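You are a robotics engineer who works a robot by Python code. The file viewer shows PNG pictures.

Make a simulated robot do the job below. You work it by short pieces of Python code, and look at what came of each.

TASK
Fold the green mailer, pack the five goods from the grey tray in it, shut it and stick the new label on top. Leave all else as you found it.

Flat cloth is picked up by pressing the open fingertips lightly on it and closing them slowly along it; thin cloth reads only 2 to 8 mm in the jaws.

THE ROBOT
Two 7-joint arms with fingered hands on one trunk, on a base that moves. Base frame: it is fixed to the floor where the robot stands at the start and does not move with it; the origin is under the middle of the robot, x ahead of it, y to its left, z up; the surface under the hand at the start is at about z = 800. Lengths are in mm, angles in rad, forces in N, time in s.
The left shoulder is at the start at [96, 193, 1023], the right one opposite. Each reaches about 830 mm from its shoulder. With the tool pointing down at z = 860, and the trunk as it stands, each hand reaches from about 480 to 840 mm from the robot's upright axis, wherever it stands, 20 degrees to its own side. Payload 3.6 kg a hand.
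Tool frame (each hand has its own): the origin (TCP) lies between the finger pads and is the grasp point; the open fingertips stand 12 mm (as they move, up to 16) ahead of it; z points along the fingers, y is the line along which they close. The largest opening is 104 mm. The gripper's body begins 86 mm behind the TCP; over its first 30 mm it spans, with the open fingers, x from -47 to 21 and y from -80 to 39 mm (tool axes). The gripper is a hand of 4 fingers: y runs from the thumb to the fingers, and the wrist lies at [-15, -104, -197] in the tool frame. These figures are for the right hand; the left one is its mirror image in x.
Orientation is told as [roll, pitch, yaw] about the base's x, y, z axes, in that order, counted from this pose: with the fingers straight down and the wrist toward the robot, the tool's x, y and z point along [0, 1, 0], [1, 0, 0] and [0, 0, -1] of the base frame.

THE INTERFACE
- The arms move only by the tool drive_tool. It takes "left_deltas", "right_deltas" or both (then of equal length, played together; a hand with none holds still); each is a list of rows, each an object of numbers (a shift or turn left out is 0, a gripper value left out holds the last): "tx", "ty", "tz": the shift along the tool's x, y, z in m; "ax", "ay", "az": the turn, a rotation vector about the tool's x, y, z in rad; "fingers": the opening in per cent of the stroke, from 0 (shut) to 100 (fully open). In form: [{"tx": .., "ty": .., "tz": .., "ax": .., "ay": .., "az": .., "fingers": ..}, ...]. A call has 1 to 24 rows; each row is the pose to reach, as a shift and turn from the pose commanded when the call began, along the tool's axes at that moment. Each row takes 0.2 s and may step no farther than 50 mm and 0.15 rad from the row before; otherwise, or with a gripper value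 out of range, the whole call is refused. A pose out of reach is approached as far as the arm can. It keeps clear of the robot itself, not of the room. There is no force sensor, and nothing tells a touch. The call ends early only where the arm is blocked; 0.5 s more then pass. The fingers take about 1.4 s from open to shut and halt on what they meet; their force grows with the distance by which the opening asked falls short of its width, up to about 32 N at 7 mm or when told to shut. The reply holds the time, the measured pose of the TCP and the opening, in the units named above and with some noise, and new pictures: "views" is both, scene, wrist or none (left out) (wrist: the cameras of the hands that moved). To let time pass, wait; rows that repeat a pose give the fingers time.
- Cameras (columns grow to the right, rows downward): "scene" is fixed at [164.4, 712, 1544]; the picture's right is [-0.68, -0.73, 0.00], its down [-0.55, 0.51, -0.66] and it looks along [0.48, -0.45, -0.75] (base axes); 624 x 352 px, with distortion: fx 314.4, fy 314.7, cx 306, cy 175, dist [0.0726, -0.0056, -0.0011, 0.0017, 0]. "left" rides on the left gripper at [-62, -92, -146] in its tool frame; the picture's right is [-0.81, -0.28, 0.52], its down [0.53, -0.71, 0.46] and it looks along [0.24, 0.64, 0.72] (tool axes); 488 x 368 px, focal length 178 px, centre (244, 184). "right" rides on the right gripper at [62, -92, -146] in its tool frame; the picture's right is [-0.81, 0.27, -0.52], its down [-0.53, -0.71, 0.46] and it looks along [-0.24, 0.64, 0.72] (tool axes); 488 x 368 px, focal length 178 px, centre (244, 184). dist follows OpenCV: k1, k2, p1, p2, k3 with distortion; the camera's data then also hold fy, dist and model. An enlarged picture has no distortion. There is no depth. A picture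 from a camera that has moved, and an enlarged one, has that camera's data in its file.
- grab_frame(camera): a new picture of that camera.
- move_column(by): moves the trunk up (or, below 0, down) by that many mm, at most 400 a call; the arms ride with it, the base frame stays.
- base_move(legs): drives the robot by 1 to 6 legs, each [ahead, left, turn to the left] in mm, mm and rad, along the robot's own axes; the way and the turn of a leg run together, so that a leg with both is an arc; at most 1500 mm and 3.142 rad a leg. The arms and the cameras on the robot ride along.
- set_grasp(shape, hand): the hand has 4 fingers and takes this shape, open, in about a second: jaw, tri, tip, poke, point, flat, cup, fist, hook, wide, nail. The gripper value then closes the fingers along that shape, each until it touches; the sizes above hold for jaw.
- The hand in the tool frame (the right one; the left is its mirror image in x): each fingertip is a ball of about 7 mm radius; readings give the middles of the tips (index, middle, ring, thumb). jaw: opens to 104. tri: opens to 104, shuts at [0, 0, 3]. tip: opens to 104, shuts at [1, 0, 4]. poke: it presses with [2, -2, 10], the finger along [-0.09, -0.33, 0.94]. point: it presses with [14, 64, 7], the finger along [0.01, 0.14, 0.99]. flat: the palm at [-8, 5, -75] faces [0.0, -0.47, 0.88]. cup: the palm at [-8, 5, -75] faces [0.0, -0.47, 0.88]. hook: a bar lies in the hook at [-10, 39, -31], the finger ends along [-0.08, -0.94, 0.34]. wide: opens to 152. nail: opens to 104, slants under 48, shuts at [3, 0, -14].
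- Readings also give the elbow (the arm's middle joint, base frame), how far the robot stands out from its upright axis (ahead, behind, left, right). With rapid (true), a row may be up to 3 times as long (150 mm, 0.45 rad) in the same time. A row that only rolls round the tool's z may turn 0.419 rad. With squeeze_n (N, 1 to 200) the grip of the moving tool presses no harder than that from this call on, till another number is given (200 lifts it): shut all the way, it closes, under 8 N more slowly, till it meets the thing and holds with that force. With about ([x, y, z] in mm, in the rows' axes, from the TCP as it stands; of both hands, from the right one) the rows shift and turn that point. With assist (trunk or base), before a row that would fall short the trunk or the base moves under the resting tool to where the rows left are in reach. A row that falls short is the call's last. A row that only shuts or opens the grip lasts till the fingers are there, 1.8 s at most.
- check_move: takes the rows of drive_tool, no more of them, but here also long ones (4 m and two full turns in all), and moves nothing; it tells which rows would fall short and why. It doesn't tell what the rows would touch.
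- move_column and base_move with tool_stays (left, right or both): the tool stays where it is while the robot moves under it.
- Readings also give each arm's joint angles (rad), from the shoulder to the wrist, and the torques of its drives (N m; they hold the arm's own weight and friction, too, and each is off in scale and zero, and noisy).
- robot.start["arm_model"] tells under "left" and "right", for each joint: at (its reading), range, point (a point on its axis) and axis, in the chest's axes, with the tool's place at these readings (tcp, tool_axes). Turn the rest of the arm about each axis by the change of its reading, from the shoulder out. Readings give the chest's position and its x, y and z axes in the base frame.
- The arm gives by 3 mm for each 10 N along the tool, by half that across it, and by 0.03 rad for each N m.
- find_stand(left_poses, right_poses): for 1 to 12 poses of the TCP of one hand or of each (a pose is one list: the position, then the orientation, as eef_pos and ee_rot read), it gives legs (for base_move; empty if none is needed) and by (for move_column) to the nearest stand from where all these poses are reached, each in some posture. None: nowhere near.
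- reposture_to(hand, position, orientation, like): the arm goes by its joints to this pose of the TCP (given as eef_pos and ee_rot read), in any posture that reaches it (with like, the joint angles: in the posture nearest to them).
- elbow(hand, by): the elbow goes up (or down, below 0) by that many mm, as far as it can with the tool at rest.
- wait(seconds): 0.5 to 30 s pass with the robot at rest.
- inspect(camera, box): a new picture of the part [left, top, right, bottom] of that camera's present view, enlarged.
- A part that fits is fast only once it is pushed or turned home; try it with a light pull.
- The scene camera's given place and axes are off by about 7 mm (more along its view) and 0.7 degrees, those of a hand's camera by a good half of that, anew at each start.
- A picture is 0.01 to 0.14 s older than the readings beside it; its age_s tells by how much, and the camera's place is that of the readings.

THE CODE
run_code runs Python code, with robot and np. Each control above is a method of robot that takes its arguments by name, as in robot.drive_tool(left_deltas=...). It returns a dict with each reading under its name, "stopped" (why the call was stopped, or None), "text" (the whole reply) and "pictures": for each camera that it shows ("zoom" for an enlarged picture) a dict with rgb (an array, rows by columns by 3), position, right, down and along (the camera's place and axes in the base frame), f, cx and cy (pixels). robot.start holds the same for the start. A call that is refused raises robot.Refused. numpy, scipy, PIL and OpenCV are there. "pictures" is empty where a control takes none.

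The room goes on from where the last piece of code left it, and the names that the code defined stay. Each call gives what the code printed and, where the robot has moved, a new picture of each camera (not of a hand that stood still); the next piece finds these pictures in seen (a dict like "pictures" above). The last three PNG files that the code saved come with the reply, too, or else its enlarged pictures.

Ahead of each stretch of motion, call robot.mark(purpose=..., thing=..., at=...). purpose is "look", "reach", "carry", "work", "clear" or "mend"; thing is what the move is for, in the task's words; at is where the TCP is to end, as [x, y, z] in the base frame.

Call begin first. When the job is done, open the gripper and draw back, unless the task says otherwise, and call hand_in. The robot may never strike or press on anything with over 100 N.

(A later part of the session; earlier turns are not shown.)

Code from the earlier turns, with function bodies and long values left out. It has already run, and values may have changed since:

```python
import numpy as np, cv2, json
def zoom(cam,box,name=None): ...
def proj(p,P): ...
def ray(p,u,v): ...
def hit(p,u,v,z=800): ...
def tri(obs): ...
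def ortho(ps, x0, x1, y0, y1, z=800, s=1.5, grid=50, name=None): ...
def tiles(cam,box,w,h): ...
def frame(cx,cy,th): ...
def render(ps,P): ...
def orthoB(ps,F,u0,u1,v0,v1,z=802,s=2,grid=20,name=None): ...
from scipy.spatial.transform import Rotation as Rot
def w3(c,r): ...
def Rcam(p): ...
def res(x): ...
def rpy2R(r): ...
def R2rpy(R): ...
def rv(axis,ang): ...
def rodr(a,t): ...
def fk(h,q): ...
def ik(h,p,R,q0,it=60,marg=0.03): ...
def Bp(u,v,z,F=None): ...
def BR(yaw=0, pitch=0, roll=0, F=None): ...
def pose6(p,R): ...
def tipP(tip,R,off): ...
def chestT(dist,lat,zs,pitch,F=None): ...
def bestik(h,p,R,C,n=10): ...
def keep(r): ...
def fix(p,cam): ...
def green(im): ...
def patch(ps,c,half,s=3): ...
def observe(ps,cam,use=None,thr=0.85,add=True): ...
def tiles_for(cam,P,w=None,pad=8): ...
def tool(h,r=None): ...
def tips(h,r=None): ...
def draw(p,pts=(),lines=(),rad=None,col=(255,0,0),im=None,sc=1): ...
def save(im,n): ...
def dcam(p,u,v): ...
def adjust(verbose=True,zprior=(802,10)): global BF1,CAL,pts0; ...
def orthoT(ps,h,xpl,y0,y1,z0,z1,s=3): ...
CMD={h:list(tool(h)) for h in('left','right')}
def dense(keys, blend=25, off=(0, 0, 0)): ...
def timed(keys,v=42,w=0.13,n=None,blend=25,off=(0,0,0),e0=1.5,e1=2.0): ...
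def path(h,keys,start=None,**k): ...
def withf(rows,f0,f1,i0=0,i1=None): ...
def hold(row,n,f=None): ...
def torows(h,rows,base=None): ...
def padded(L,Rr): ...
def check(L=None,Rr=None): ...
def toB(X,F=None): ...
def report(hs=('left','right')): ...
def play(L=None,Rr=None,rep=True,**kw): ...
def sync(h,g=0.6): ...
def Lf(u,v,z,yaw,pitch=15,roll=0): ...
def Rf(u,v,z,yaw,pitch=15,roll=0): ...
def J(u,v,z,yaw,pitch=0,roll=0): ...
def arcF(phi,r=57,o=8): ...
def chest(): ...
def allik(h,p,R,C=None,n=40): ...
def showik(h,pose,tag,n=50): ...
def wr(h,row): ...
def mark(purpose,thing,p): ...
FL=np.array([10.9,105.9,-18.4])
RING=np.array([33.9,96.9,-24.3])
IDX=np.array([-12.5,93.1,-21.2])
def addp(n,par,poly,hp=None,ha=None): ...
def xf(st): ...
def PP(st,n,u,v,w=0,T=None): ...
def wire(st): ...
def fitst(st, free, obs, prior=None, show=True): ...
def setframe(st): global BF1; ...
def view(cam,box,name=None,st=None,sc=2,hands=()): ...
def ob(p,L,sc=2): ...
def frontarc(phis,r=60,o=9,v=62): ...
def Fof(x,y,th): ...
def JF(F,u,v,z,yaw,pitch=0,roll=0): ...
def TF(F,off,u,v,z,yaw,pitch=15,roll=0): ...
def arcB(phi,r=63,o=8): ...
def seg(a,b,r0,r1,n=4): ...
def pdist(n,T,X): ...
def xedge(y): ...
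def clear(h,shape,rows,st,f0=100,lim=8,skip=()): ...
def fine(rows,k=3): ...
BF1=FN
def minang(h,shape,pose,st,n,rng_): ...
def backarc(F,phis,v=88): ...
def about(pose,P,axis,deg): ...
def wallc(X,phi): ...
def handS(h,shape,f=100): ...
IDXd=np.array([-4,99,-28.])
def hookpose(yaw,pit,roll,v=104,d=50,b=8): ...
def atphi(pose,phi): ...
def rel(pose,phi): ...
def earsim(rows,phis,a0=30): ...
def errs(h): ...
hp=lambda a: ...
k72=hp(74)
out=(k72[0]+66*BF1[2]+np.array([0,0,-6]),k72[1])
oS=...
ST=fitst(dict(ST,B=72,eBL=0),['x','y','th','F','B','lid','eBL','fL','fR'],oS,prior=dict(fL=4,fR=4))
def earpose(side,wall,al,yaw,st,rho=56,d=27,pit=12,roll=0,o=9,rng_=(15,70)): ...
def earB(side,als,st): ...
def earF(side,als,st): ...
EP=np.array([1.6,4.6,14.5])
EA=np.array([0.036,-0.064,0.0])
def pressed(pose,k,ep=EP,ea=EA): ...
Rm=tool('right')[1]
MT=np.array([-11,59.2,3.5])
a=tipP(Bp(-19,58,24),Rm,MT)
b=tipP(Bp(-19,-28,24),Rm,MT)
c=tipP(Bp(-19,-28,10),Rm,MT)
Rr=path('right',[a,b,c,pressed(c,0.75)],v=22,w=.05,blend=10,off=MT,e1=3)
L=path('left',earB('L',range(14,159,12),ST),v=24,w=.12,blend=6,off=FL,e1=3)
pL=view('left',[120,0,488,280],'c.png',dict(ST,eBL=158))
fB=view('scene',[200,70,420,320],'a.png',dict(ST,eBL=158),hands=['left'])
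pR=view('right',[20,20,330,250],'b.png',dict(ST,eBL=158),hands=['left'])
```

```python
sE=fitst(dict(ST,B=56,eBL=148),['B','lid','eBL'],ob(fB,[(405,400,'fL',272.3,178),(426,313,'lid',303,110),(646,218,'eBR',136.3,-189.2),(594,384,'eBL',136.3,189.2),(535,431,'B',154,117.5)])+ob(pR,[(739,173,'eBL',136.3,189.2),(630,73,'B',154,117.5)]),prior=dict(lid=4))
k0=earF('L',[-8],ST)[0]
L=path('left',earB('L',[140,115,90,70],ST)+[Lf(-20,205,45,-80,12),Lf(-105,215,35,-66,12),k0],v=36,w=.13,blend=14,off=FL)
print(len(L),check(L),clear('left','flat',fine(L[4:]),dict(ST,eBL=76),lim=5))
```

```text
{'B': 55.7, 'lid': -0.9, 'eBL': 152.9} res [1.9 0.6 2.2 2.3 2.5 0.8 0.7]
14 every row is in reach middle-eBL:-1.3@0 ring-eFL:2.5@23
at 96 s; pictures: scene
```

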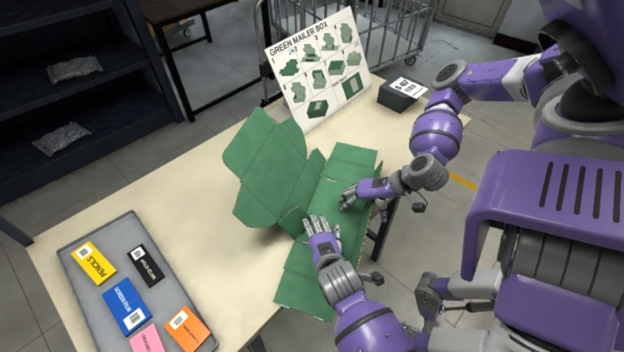

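```python
L=path('left',earB('L',[140,115,90,70],ST)+[Lf(-20,208,45,-80,12),Lf(-112,218,35,-66,12),k0],v=36,w=.13,blend=14,off=FL)
mark('reach','green mailer left front ear',L[-1][0])
play(L)
fB=view('scene',[200,70,420,320],'a.png',dict(ST,eBL=82),hands=['left'])
pR=view('right',[20,20,330,250],'b.png',dict(ST,eBL=82),hands=['left'])
```

```text
left tcpB [-166.6  241.   -21.1] err [ 0.5  2.6 -0.9] [ 0.006 -0.002 -0.001] gap 0.1 tips [[-11.9, 97.0, -25.6], [10.3, 106.1, -18.7], [32.7, 96.6, -23.2], [-40.5, 57.4, -46.4]]
   tipsB [[-139.8, 154.6, 23.8], [-115.3, 154.6, 19.1], [-99.3, 173.3, 21.7], [-184.0, 181.5, 35.9]]
   q [-0.714, 0.909, 0.098, 2.269, 1.326, -0.339, -1.009] tau [-2.55, 3.67, 2.48, 2.75, 0.43, 0.5, -0.07] elbowB [-391.  537.  310.]
t 98.9 chest [130.2, 208.1, 1230.1]
at 99 s; pictures: scene, left, a.png, b.png
```

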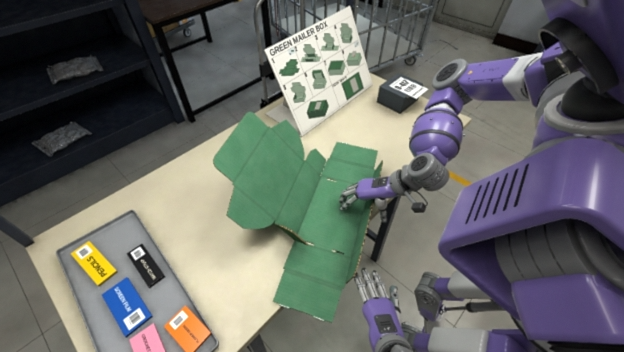

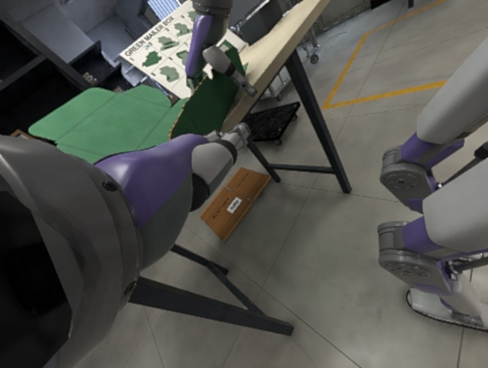

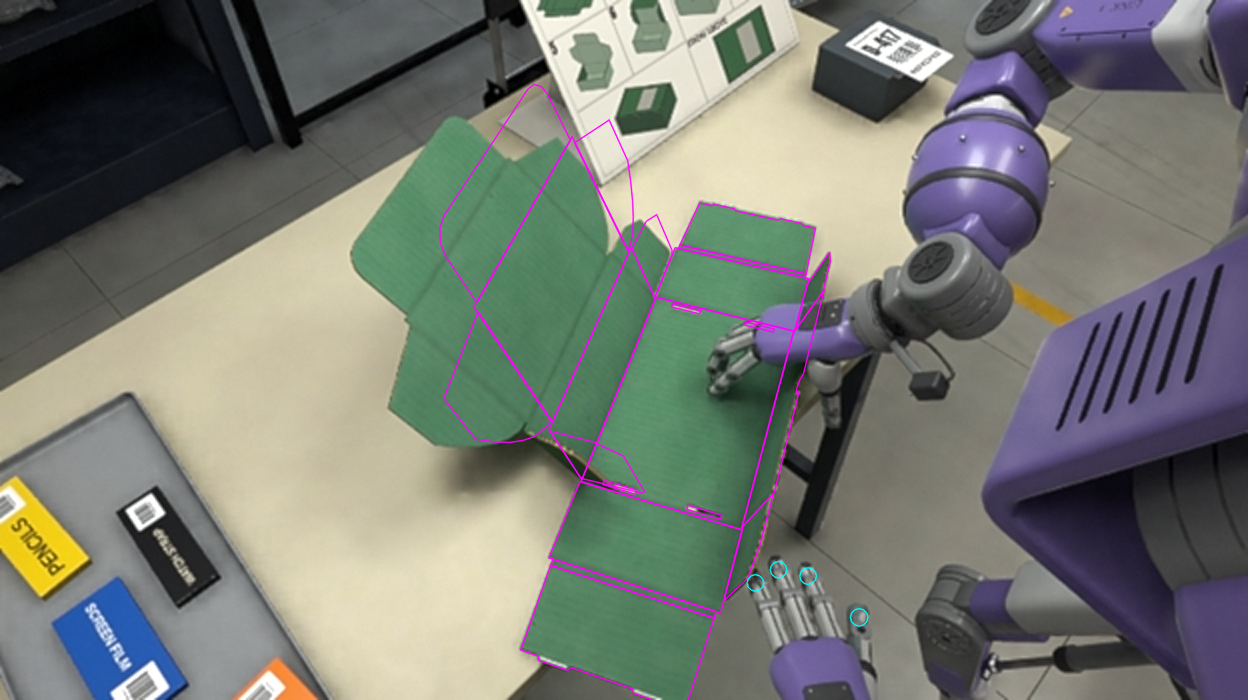

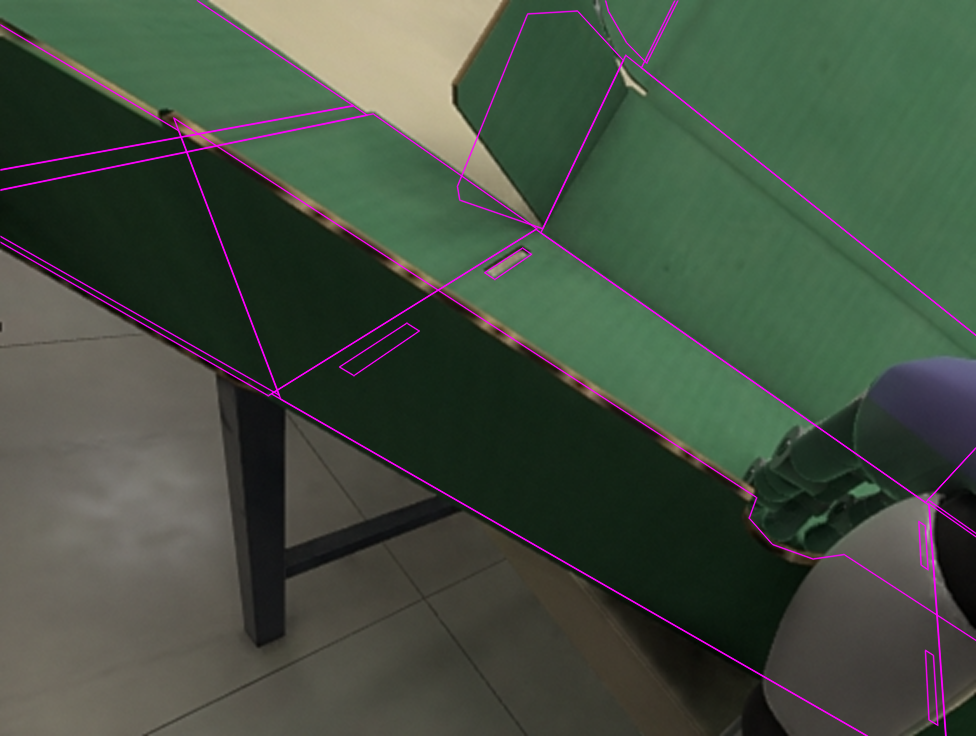

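```python
pR=view('right',[60,0,300,180],'b.png',None)
sE=fitst(dict(ST,B=48,eBL=70),['B','lid','eBL','fL'],ob(fB,[(388,407,'fL',272.3,178),(405,319,'lid',303,110),(640,220,'eBR',136.3,-189.2),(558,138,'fR',272.3,-178),(434,444,'fL',220.4,178),(526,431,'B',154,117.5)])+ob(view('right',[20,20,330,250]),[(455,84,'eBL',82.5,189.2),(455,99,'eBL',78.5,185),(628,84,'B',154,117.5)]),prior=dict(lid=4,fL=10))
fB=view('scene',[250,200,350,290],'a.png',sE)
```

```text
{'B': 46.9, 'lid': 1.8, 'eBL': 67.6, 'fL': -9.7} res [0.6 1.4 1.9 2.4 0.6 2.  0.9 2.3 2. ]
at 99 s; pictures: b.png, a.png
```

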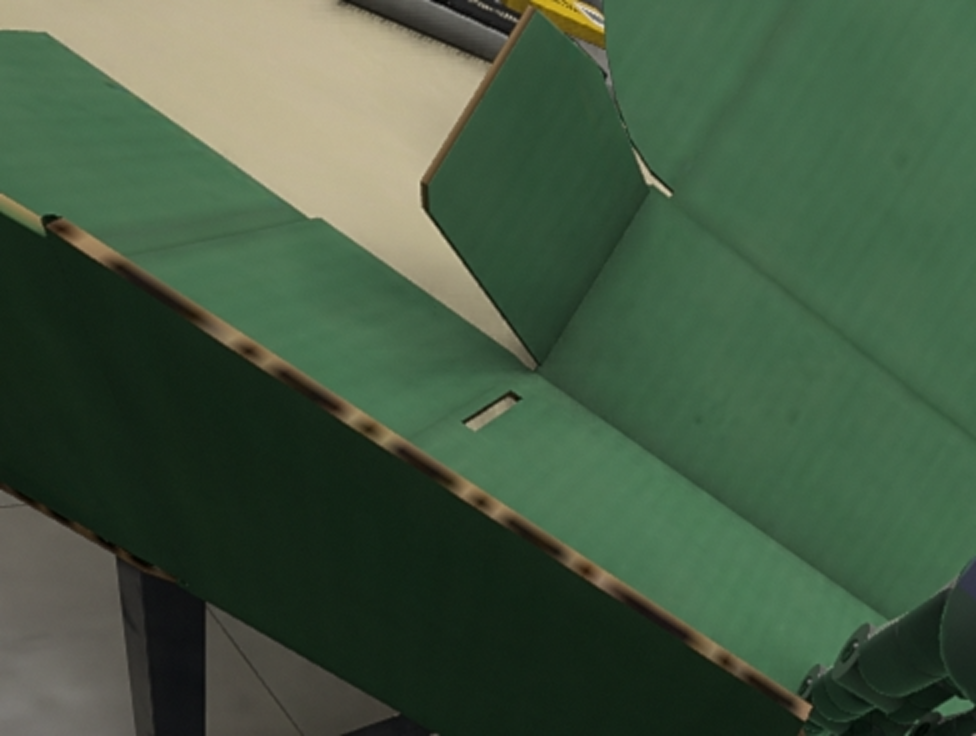

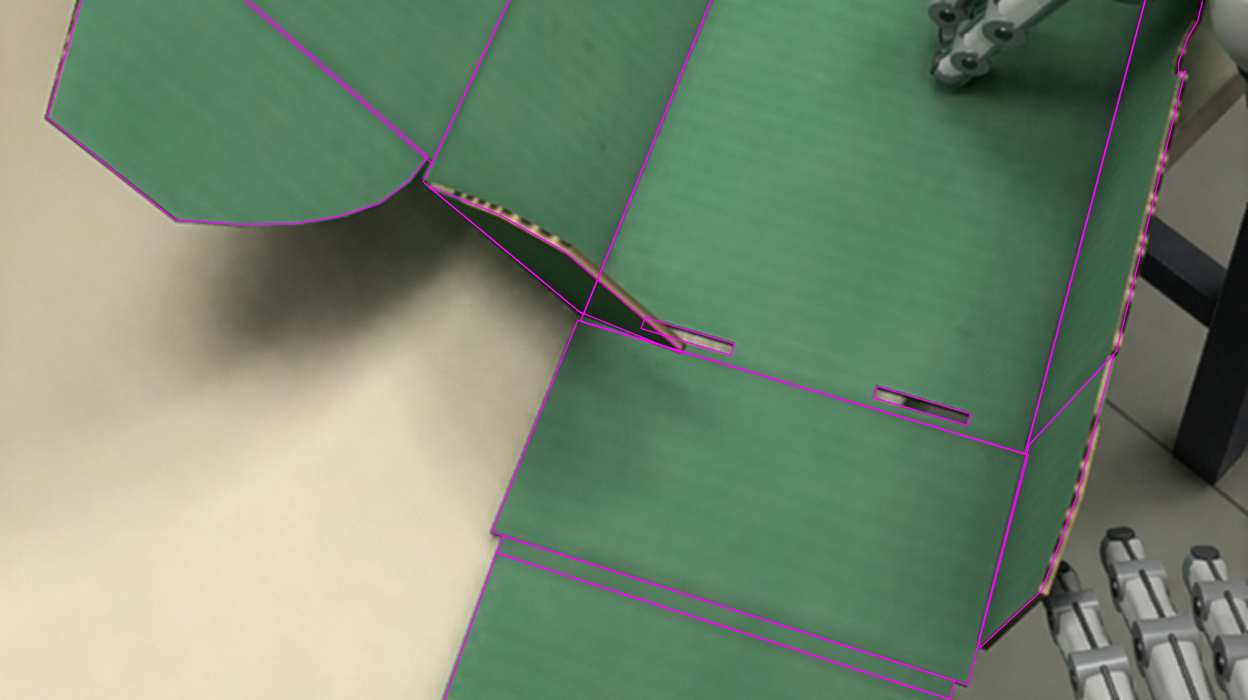

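```python
ST=dict(sE,lid=0)
def earF2(side,als,st,Fs): return [earpose(side,'F',a,np.interp(a,[0,90,155],[-65,-90,-112]),dict(st,F=f),d=30) for a,f in zip(als,Fs)]
als=list(range(4,161,12));Fs=np.interp(als,[0,90,125,160],[77,80,73,63])
L=path('left',earF2('L',als,ST,Fs),v=24,w=.12,blend=6,off=FL,e1=3)
for a,f,k in zip(als,Fs,earF2('L',als,ST,Fs)): print(a,clear('left','flat',[k+(None,)],dict(ST,eFL=a,F=f),lim=4))
print(len(L),check(L))
mark('work','green mailer left front ear',L[-1][0])
play(L)
fB=view('scene',[230,150,400,320],'a.png',dict(ST,eFL=160,F=63),hands=['left'])
pR=view('right',[0,0,330,250],'b.png',dict(ST,eFL=160,F=63),hands=['left'])
pL=view('left',[170,60,400,240],'c.png',dict(ST,eFL=160,F=63))
```

```text
4 ring-eFL:-0.9@0
16 ring-eFL:-1@0
28 ring-eFL:-1@0
40 ring-eFL:-1@0
52 middle-eFL:0.9@0 ring-eFL:-1@0
64 middle-eFL:-1@0 ring-eFL:0.9@0
76 middle-eFL:-1@0
88 middle-eFL:-1@0
100 middle-eFL:-1@0
112 middle-eFL:-1@0
124 index-eFL:2.8@0 middle-eFL:-1@0
136 index-eFL:-0.5@0 middle-eFL:-1@0
148 index-eFL:-0.8@0 middle-eFL:2@0
160 index-eFL:-0.8@0
12 every row is in reach
left tcpB [-25.5 148.2   1.5] err [-1.5 -1.  -0.3] [-0.001 -0.002 -0.001] gap 96.2 tips [[-11.1, 94.1, -25.4], [11.3, 105.8, -20.0], [32.7, 96.6, -23.2], [-40.5, 57.4, -46.4]]
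   tipsB [[-68.4, 72.0, 46.0], [-52.4, 52.0, 43.2], [-28.9, 52.9, 44.5], [-80.6, 120.4, 58.8]]
   q [0.597, 0.836, -0.536, 1.782, 1.646, -1.25, -1.368] tau [7.36, 6.05, 5.39, 3.1, 0.95, 0.17, -0.06] elbowB [-180.  456.  210.]
t 101.8 chest [130.3, 208.1, 1230.1]
at 102 s; pictures: scene, left, a.png, b.png, c.png
```

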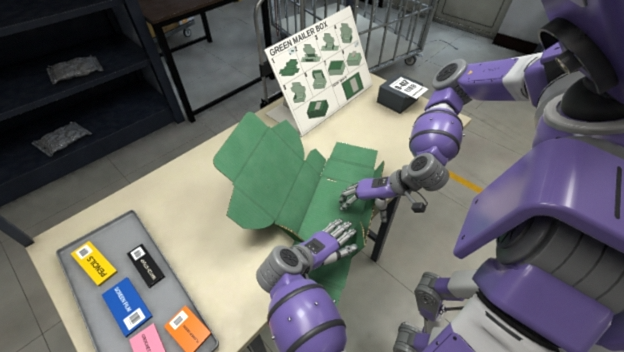

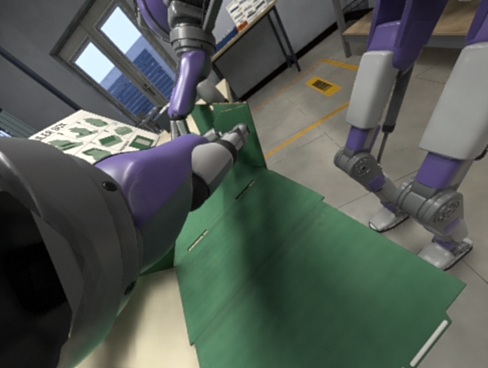

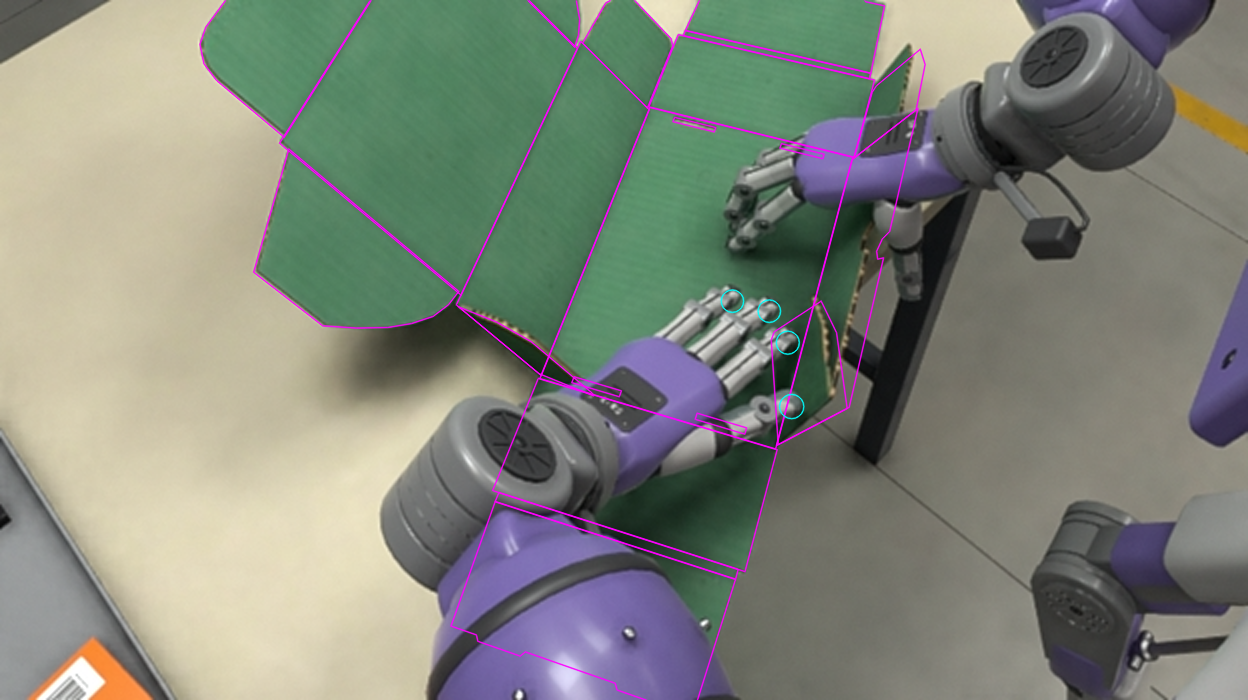

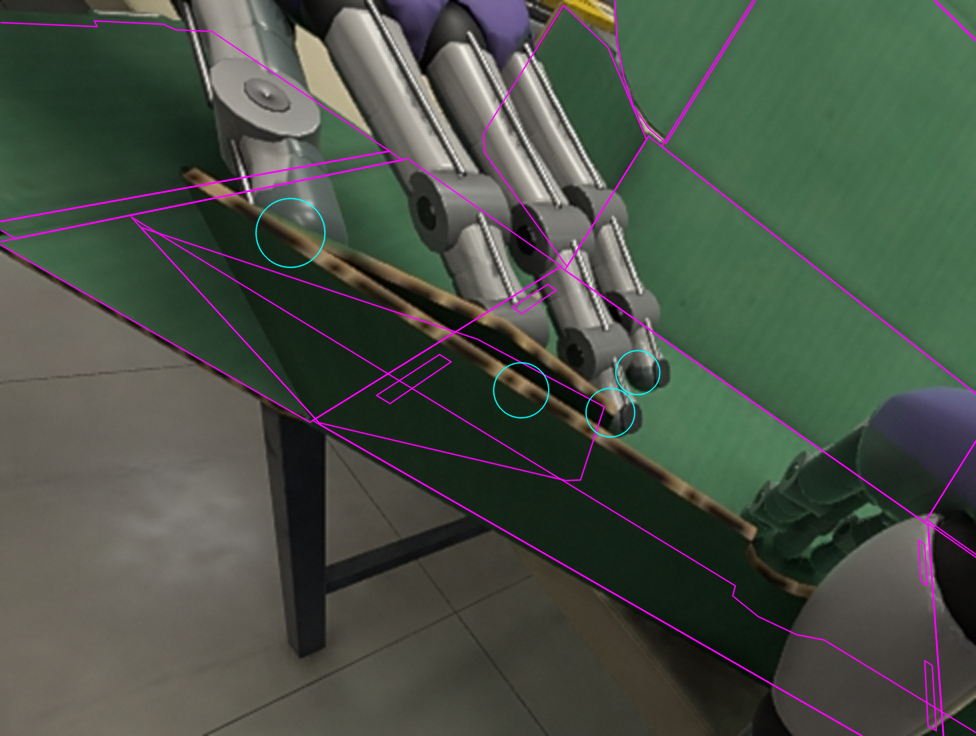

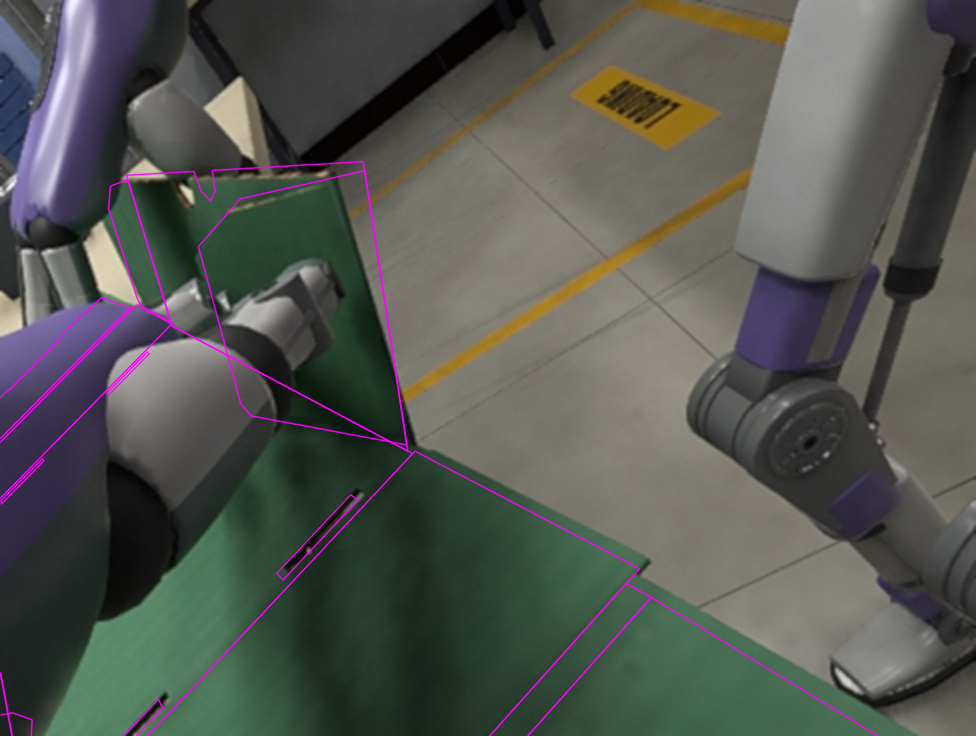

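```python
als=[165,145,125,105,85,70]
ret=earF2('L',als,ST,[74,76,77,77,77,77])
def pushB(phi,v=100,d=55): return atphi(tipP(Bp(76.5+9,v,2+d),BR(np.interp(phi,[47,88],[-98,-100]),np.interp(phi,[47,88],[18,14]),np.interp(phi,[47,88],[-45,-18])),IDX),phi)
for a in(42,47,60,75,88):
    k=pushB(a);print(a,toB(k[0]+np.array([IDX,FL,RING,[-41,57,-47]])@k[1].T).round().tolist(),wr('left',k).round(),clear('left','flat',[k+(None,)],dict(ST,B=a,eFL=87),lim=5))
k0=pushB(41);kout=(k0[0]+75*BF1[2]+[0,0,4],k0[1])
L=path('left',ret+[Lf(0,190,45,-85,12),Lf(110,200,35,-88,15),kout,k0],v=38,w=.13,blend=14,off=FL)
L2=path('left',[pushB(a) for a in range(47,92,7)],start=L[-1],v=18,blend=5,off=IDX)
print(len(L),len(L2),check(L+L2),clear('left','flat',fine(L[4:]),dict(ST,eFL=80),lim=6))
```

```text
42 [[123.0, 100.0, 32.0], [122.0, 85.0, 10.0], [125.0, 92.0, -14.0], [142.0, 143.0, 55.0]] [250. 327. -25.] palm-table:-17@0 wrist-table:-56@0 index-B:-0.9@0 middle-table:-10@0 ring-table:-10@0 thumb-fL:0.3@0 thumb-table:1.4@0
47 [[121.0, 100.0, 36.0], [121.0, 85.0, 14.0], [126.0, 92.0, -10.0], [137.0, 143.0, 61.0]] [252. 327. -10.] palm-table:-17@0 wrist-table:-56@0 index-B:-0.9@0 middle-table:-3.4@0 ring-table:-10@0 thumb-fL:0.3@0
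60 [[112.0, 100.0, 45.0], [120.0, 84.0, 25.0], [133.0, 91.0, 5.0], [119.0, 144.0, 74.0]] [256. 324.  47.] palm-table:-2.9@0 wrist-table:-8.5@0 index-B:-0.9@0 ring-table:-2.4@0 thumb-fL:2.3@0
75 [[99.0, 100.0, 53.0], [115.0, 84.0, 38.0], [136.0, 90.0, 25.0], [95.0, 144.0, 81.0]] [234. 321. 113.] index-B:-0.9@0
88 [[87.0, 100.0, 57.0], [107.0, 83.0, 49.0], [131.0, 89.0, 45.0], [74.0, 144.0, 81.0]] [195. 320. 162.] index-B:-0.9@0
25 12 left hand would fall short: row 10, 11, 12, 13, 14, 15, 16, 17, 18, 19, 20, 21, 22 (row 10: the arm is stretched; short by 3.0 mm and 0.105 rad; another posture of the arm reaches the last pose; with assist the robot looks for a place from which the rows are in reach) ring-table:-10@44 palm-table:-17@45 wrist-table:-56@48 middle-table:-10@55 thumb-table:-0.3@60 index-B:4.1@56 index-eBL:4.7@56 thumb-fL:3.2@60
at 102 s; pictures: scene
```

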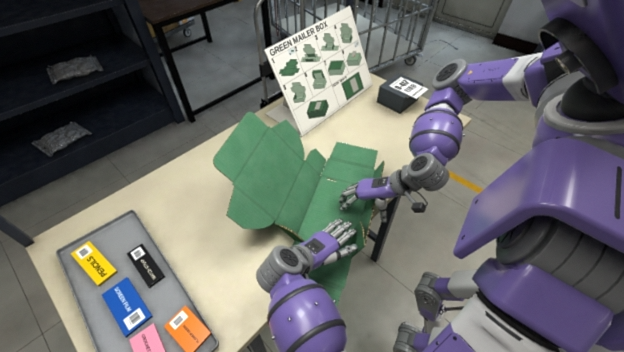

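```python
def pushB(phi,v=101,d=54):
    u,z=arcB(phi,d,9);return tipP(Bp(u,v,z),BR(np.interp(phi,[47,88],[-94,-98]),np.interp(phi,[47,88],[23,16]),np.interp(phi,[47,88],[4,-8])),IDX)
for a in(42,47,60,75,88):
    k=pushB(a);print(a,toB(k[0]+np.array([IDX,FL,RING,[-41,57,-47]])@k[1].T).round().tolist(),wr('left',k).round(),clear('left','flat',[k+(None,)],dict(ST,B=a,eFL=87),lim=5))
k0=pushB(39);kout=tipP(Bp(122,172,27),BR(-90,18,0),IDX)
L=path('left',ret+[Lf(0,185,42,-85,12),Lf(95,180,32,-86,15),kout,k0],v=38,w=.13,blend=14,off=FL,e1=1)
L2=path('left',[pushB(a) for a in range(47,92,7)],start=L[-1],v=18,blend=5,off=IDX,e0=0)
print(len(L),len(L2),check(L+L2),clear('left','flat',fine(L[4:]),dict(ST,eFL=80),lim=6))
```

```text
42 [[123.0, 101.0, 31.0], [145.0, 87.0, 35.0], [168.0, 96.0, 39.0], [97.0, 146.0, 39.0]] [162. 349. 118.] index-B:-2.6@0 index-eBL:-1.2@0 middle-fL:3.2@0
47 [[120.0, 101.0, 35.0], [142.0, 87.0, 39.0], [166.0, 96.0, 43.0], [94.0, 146.0, 43.0]] [159. 349. 122.] index-B:-2.4@0 index-eBL:-0.8@0
60 [[111.0, 101.0, 44.0], [133.0, 86.0, 46.0], [157.0, 94.0, 49.0], [87.0, 146.0, 55.0]] [161. 345. 139.] index-B:-1.6@0 index-eBL:0.3@0
75 [[99.0, 101.0, 52.0], [121.0, 85.0, 51.0], [145.0, 93.0, 53.0], [77.0, 146.0, 67.0]] [163. 338. 155.] index-B:-0.9@0 index-eBL:2.2@0
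88 [[87.0, 101.0, 56.0], [109.0, 85.0, 53.0], [133.0, 92.0, 53.0], [67.0, 146.0, 74.0]] [163. 331. 166.] index-B:-0.9@0 index-eBL:3.5@0
13 5 every row is in reach index-B:4.9@23 index-eBL:5.3@24
at 102 s; pictures: scene
```

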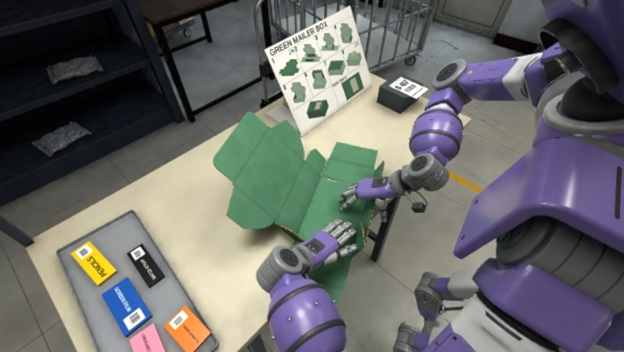

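```python
k1=pushB(68);kx=(k1[0]+95*BF1[2]+[0,0,8],k1[1])
L3=path('left',[pushB(75),k1,kx],start=L2[-1],v=30,blend=8,off=IDX)
print(len(L3),check(L+L2+L3))
mark('mend','green mailer back wall',L2[-1][0])
play(L+L2+hold(L2[-1],1),rep=False)
mark('clear','green mailer back wall',L3[-1][0])
play(L3)
s=dict(ST,B=69,eBL=72,eFL=87)
fB=view('scene',[200,90,420,320],'a.png',s)
pR=view('right',[0,0,330,250],'b.png',s)
pL=view('left',[130,20,400,230],'c.png',s)
```

```text
6 every row is in reach
left tcpB [124.8 275.4   5.5] err [0.5 0.5 0.2] [ 0.     0.001 -0.   ] gap 0.0 tips [[-12.4, 96.2, -24.1], [11.3, 105.8, -20.0], [32.7, 96.6, -23.2], [-40.5, 57.4, -46.4]]
   tipsB [[105.8, 194.2, 60.6], [128.2, 181.3, 59.0], [150.5, 188.8, 58.1], [82.8, 240.9, 69.8]]
   q [0.908, 0.784, -0.414, 0.949, 1.874, -1.515, -1.733] tau [11.47, 9.02, 4.09, 2.29, 0.89, -0.04, 0.0] elbowB [-117.  433.  231.]
t 107.8 chest [131.0, 207.0, 1229.2]
at 108 s; pictures: scene, left, a.png, b.png, c.png
```

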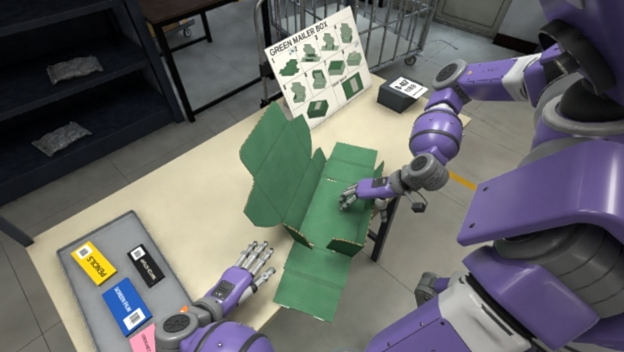

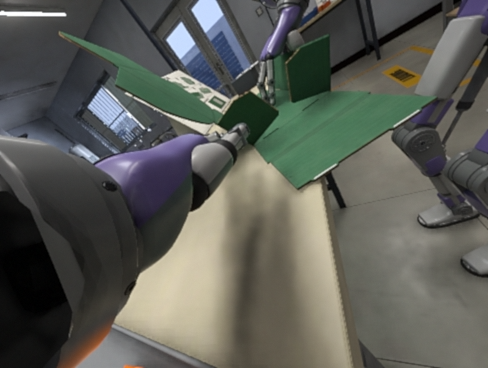

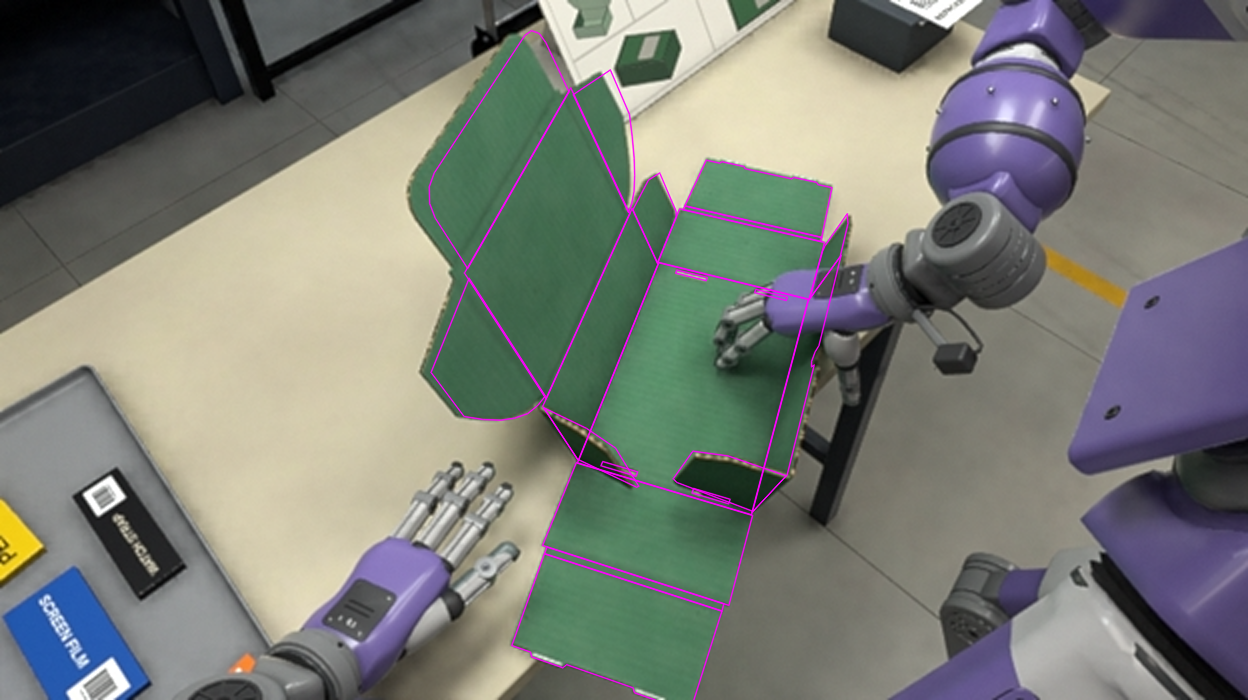

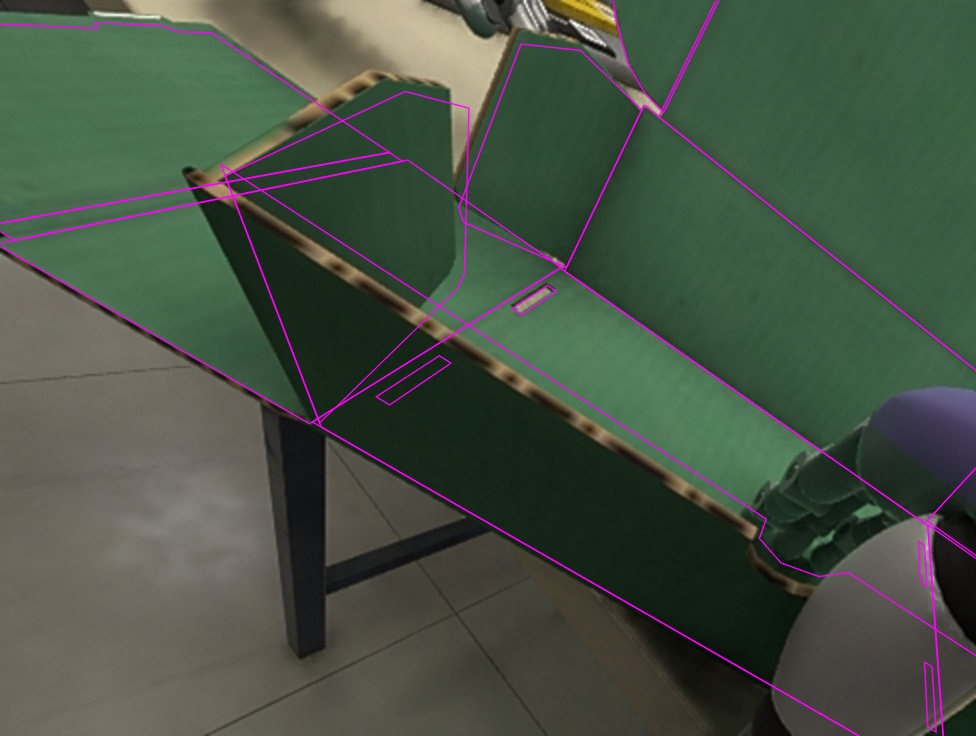

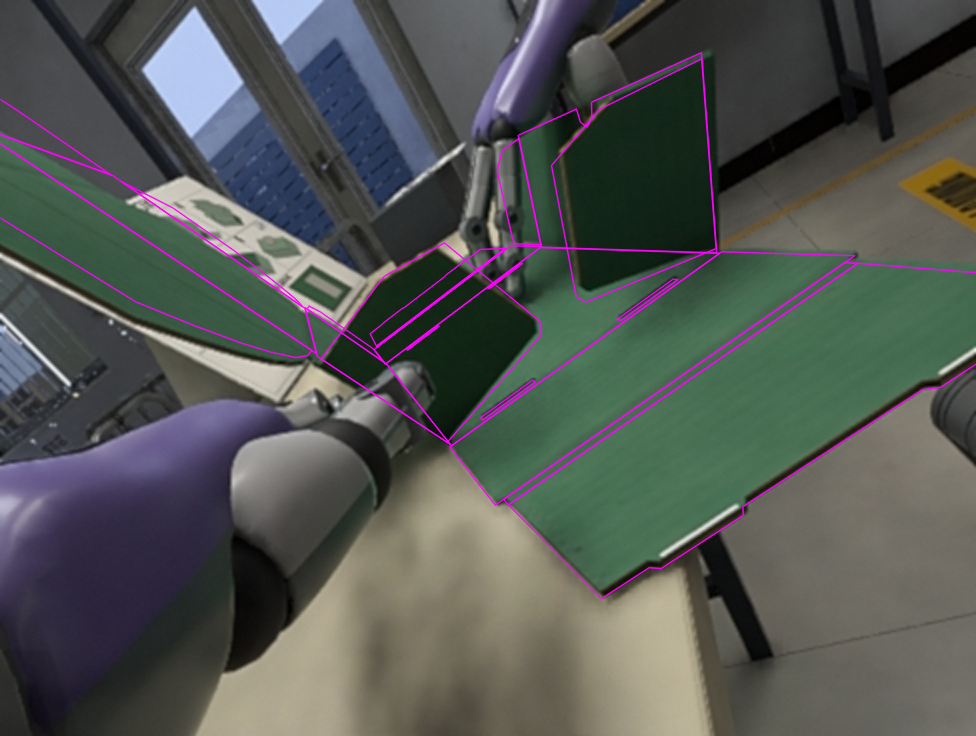

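```python
ST=dict(ST,B=67.5,F=73,eBL=69,eFL=86,lid=-1)
def jtip(h,f): 
    t=f/100;return np.array([11 if h=='left' else -11,7+52.3*t,4.3])
def rollpose(side,sig,psi,pit,f,st,s_=48,u=-25,yaw=-90,o=8.5,p1=None):
    h='left' if side=='L' else 'right';s=1 if side=='L' else -1;p1=psi/2 if p1 is None else p1
    q=dict(st,**{'s'+side:sig,'p'+side:p1,'i'+side:psi-p1})
    X=PP(q,'i'+side,u,s*(205.3+s_),-o-1.0);p,R=tipP(X,BR(s*yaw,pit),jtip(h,f));return (p,R,f),q
KEY=[(0,0,50,100),(10,0,48,100),(22,1,46,100),(34,7,42,100),(46,14,38,100),(58,24,34,100),(70,36,30,95),(80,48,27,85),(86,62,25,72),(88,76,25,60),(89,90,25,53)]
for sg,ps,pit,f in KEY:
    r,q=rollpose('L',sg,ps,pit,f,ST);q.update(eBL=np.interp(sg,[40,88],[69,89]),eFL=np.interp(sg,[70,88],[86,89]),F=87)
    th=r[0]+r[1]@[0,-8-.51*f,2.5]
    print(sg,ps,'tip',toB(r[0]+r[1]@jtip('left',f)).round(),'thumb',toB(th).round(),'wrist',wr('left',r).round(),clear('left','jaw',[r],q,lim=5))
pre=tipP(Bp(-25,322,-32),BR(-86,50),jtip('left',100));und=tipP(Bp(-25,255,-28),BR(-90,50),jtip('left',100))
L=path('left',[Lf(60,290,75,-90,30),pre],v=42,w=.12,blend=40)
print(clear('left','flat',fine(L),ST),toB(pre[0]+pre[1]@FL).round())
Lr=path('left',[und]+[rollpose('L',*k,ST)[0] for k in KEY],start=pre,v=22,blend=8)
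print(len(L),len(Lr),check(L+Lr))
```

```text
0 0 tip [-25. 253.  -8.] thumb [-36. 331. -97.] wrist [-21. 513.  -3.] index-iL:-9.5@0 middle-iL:-9.5@0 ring-iL:-8.8@0
10 0 tip [-25. 253.  16.] thumb [-36. 333. -71.] wrist [-21. 512.  29.] index-iL:-7.8@0 middle-iL:-7.8@0 ring-iL:-8.4@0
22 1 tip [-25. 247.  44.] thumb [-36. 330. -40.] wrist [-21. 506.  66.] index-iL:-2.9@0 middle-iL:-2.9@0 ring-iL:-3.3@0
34 7 tip [-25. 233.  74.] thumb [-36. 322.  -4.] wrist [-21. 490. 115.] index-iL:0.3@0 middle-iL:0.3@0 ring-iL:-0.1@0
46 14 tip [-25. 211. 101.] thumb [-36. 305.  29.] wrist [-21. 464. 159.] index-iL:0.5@0 middle-iL:0.5@0 ring-iL:1@0
58 24 tip [-25. 180. 121.] thumb [-36. 279.  56.] wrist [-21. 429. 197.] index-iL:0.7@0 middle-iL:0.7@0 ring-iL:2.3@0
70 36 tip [-25. 143. 131.] thumb [-36. 242.  76.] wrist [-21. 384. 225.] index-iL:0.9@0 middle-iL:0.9@0 ring-iL:3.4@0
80 48 tip [-25. 110. 130.] thumb [-36. 203.  85.] wrist [-21. 341. 238.] index-iL:0.9@0 middle-iL:0.9@0 ring-iL:4.1@0
86 62 tip [-25.  87. 120.] thumb [-36. 169.  84.] wrist [-21. 307. 240.] index-iL:0.9@0 middle-iL:0.9@0 ring-iL:4.4@0
88 76 tip [-25.  76. 108.] thumb [-36. 146.  78.] wrist [-21. 290. 231.] index-iL:0.9@0 middle-iL:0.9@0 ring-iL:4.3@0
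89 90 tip [-25.  69.  96.] thumb [-36. 133.  68.] wrist [-21. 281. 220.] index-iL:0.8@0 middle-iL:0.8@0 ring-iL:4@0 thumb-sL:2.3@0
 [-24. 309.  18.]
8 20 left hand would fall short: row 6, 7, 8 (row 6: the arm is stretched; short by 5.0 mm and 0.017 rad; another posture of the arm reaches the last pose; with assist the robot looks for a place from which the rows are in reach)
at 108 s; pictures: scene
```

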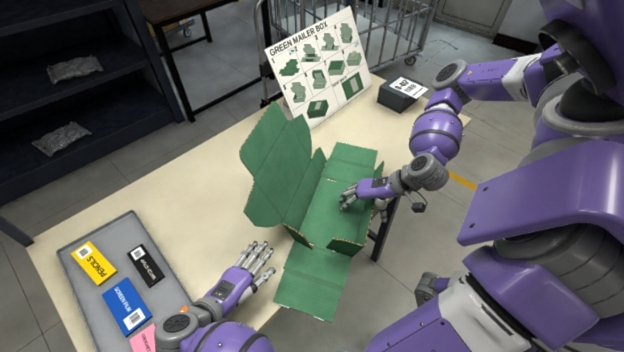

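```python
pre=tipP(Bp(-28,320,-32),BR(-74,50),jtip('left',100));und=tipP(Bp(-25,256,-28),BR(-76,50),jtip('left',100))
L=path('left',[Lf(50,285,70,-85,28),pre],v=42,w=.12,blend=40)
print(clear('left','flat',fine(L),ST),toB(pre[0]+pre[1]@np.array([IDX,FL,RING]).T.T[1]).round(),clear('left','jaw',[pre+(100,)],ST,lim=25))
def rollkeys(K): return [rollpose('L',*k,ST,yaw=np.interp(k[0],[0,65],[-76,-90]))[0] for k in K]
Lr=path('left',[und]+rollkeys(KEY),start=pre,v=22,blend=8)
Rr=[(CMD['right'][0]+BF1[1]*13*t,CMD['right'][1],100-25*t) for t in np.linspace(0,1,7)[1:]]
print(len(L),len(Lr),check(L+Lr,Rr))
mark('reach','green mailer left side wall',und[0])
play(L,Rr)
r=keep(robot.set_grasp(shape='jaw',hand='left'));report(['left'])
fB=view('scene',[200,90,420,352],'a.png',dict(ST,F=86),hands=['left'])
pR=view('right',[0,0,330,250],'b.png',dict(ST,F=86))
```

```text
[-25. 308.  18.] 
9 20 every row is in reach
left tcpB [-50.4 356.1 -74.2] err [ 0.  -0.8  0.5] [-0.    -0.002  0.002] gap 0.0 tips [[-12.4, 96.2, -24.1], [11.3, 105.8, -20.0], [32.7, 96.6, -23.2], [-40.5, 57.4, -46.4]]
   tipsB [[-50.4, 311.1, 15.0], [-25.0, 308.7, 19.8], [-6.8, 322.7, 14.8], [-89.0, 343.6, -0.5]]
   q [0.234, 0.691, 0.012, 0.712, 2.433, -1.684, -2.335] tau [1.76, 10.8, 3.1, 1.04, 0.72, -0.56, -0.01] elbowB [-261.  456.  178.]
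right tcpB [-66.1 -17.2   9.6] err [ 0.3  3.7 12.3] [ 0.03  -0.044 -0.002] gap 83.6 tips [[5.0, 43.9, 4.7], [-10.3, 50.1, 3.2], [-26.4, 44.9, 0.0], [1.6, -40.4, 4.6]]
   tipsB [[-22.0, -11.5, 9.4], [-15.8, -26.8, 10.7], [-21.0, -43.1, 12.5], [-105.9, -15.7, 1.2]]
   q [1.351, 0.639, -1.861, 2.251, -0.002, -1.372, 1.648] tau [6.24, 2.48, -0.4, -2.96, 1.55, 0.12, -0.12] elbowB [-227. -324.  256.]
t 110.2 chest [131.0, 206.1, 1227.9]
left tcpB [-50.2 356.5 -74.4] err [-0.1 -0.4  0.3] [0.    0.    0.001] gap 97.7 tips [[-5.9, 60.2, 1.9], [11.0, 60.8, 4.1], [28.3, 67.2, -3.0], [-9.0, -53.1, 4.3]]
   tipsB [[-44.8, 316.2, -29.5], [-28.0, 318.9, -30.5], [-11.7, 325.0, -21.0], [-67.4, 383.7, -117.8]]
   q [0.234, 0.693, 0.01, 0.712, 2.431, -1.682, -2.335] tau [2.87, 11.23, 3.04, 0.66, 0.85, -0.57, -0.09] elbowB [-260.  453.  180.]
t 111.1 chest [131.1, 206.5, 1227.9]
at 111 s; pictures: scene, right, left, a.png, b.png
```

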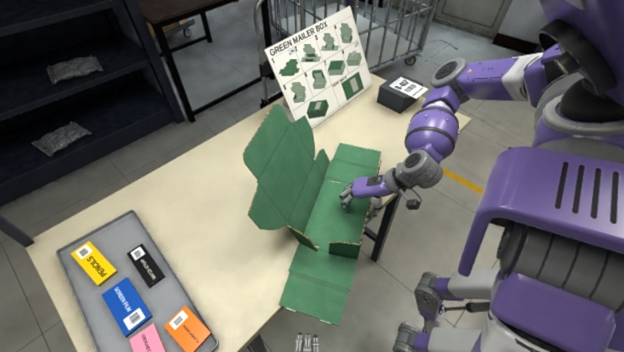

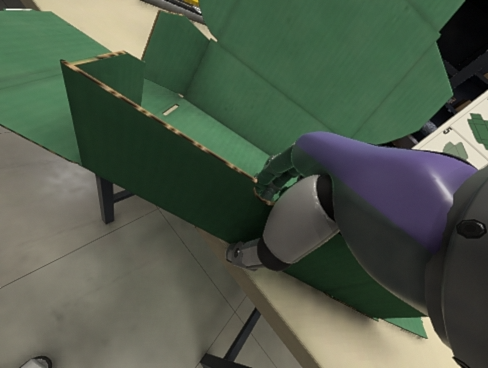

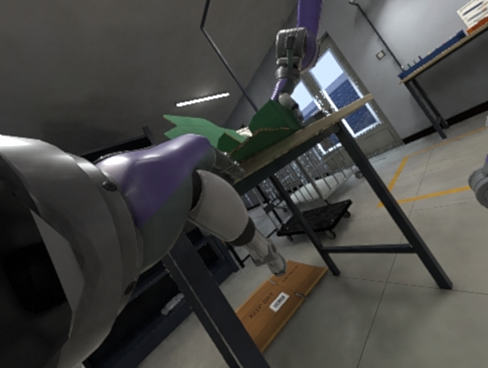

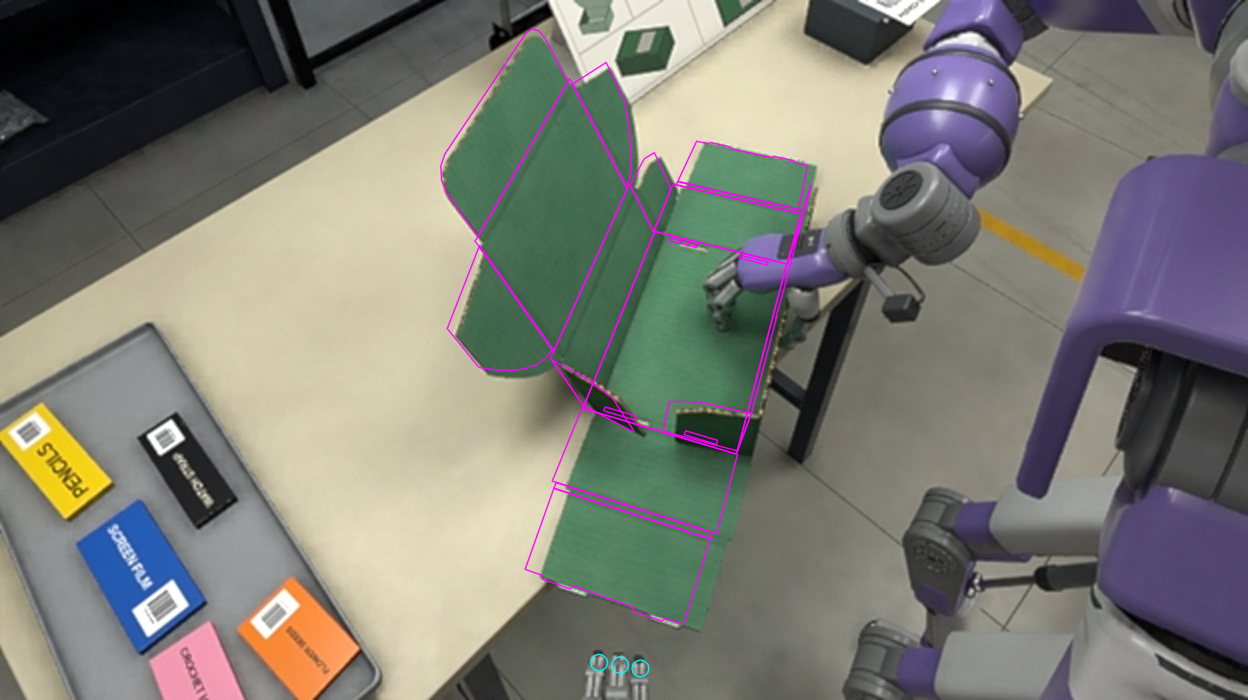

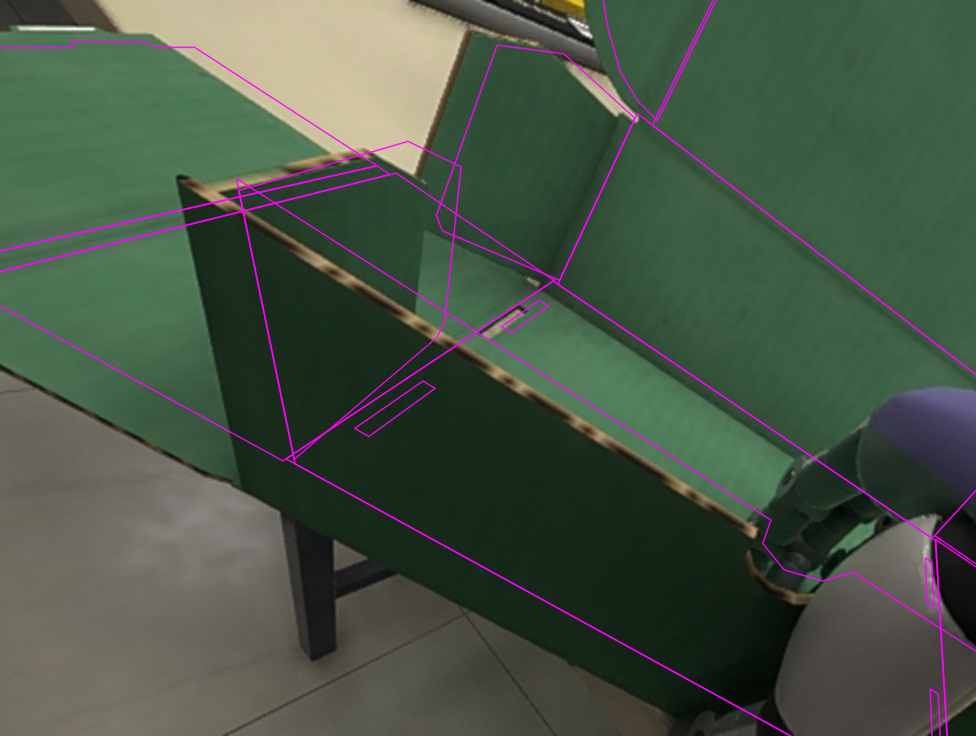

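```python
fB=view('scene',[250,130,400,330],'a.png',None)
pL=view('left',[190,80,330,190],'c.png',None)
```

```text
at 111 s; pictures: a.png, c.png
```

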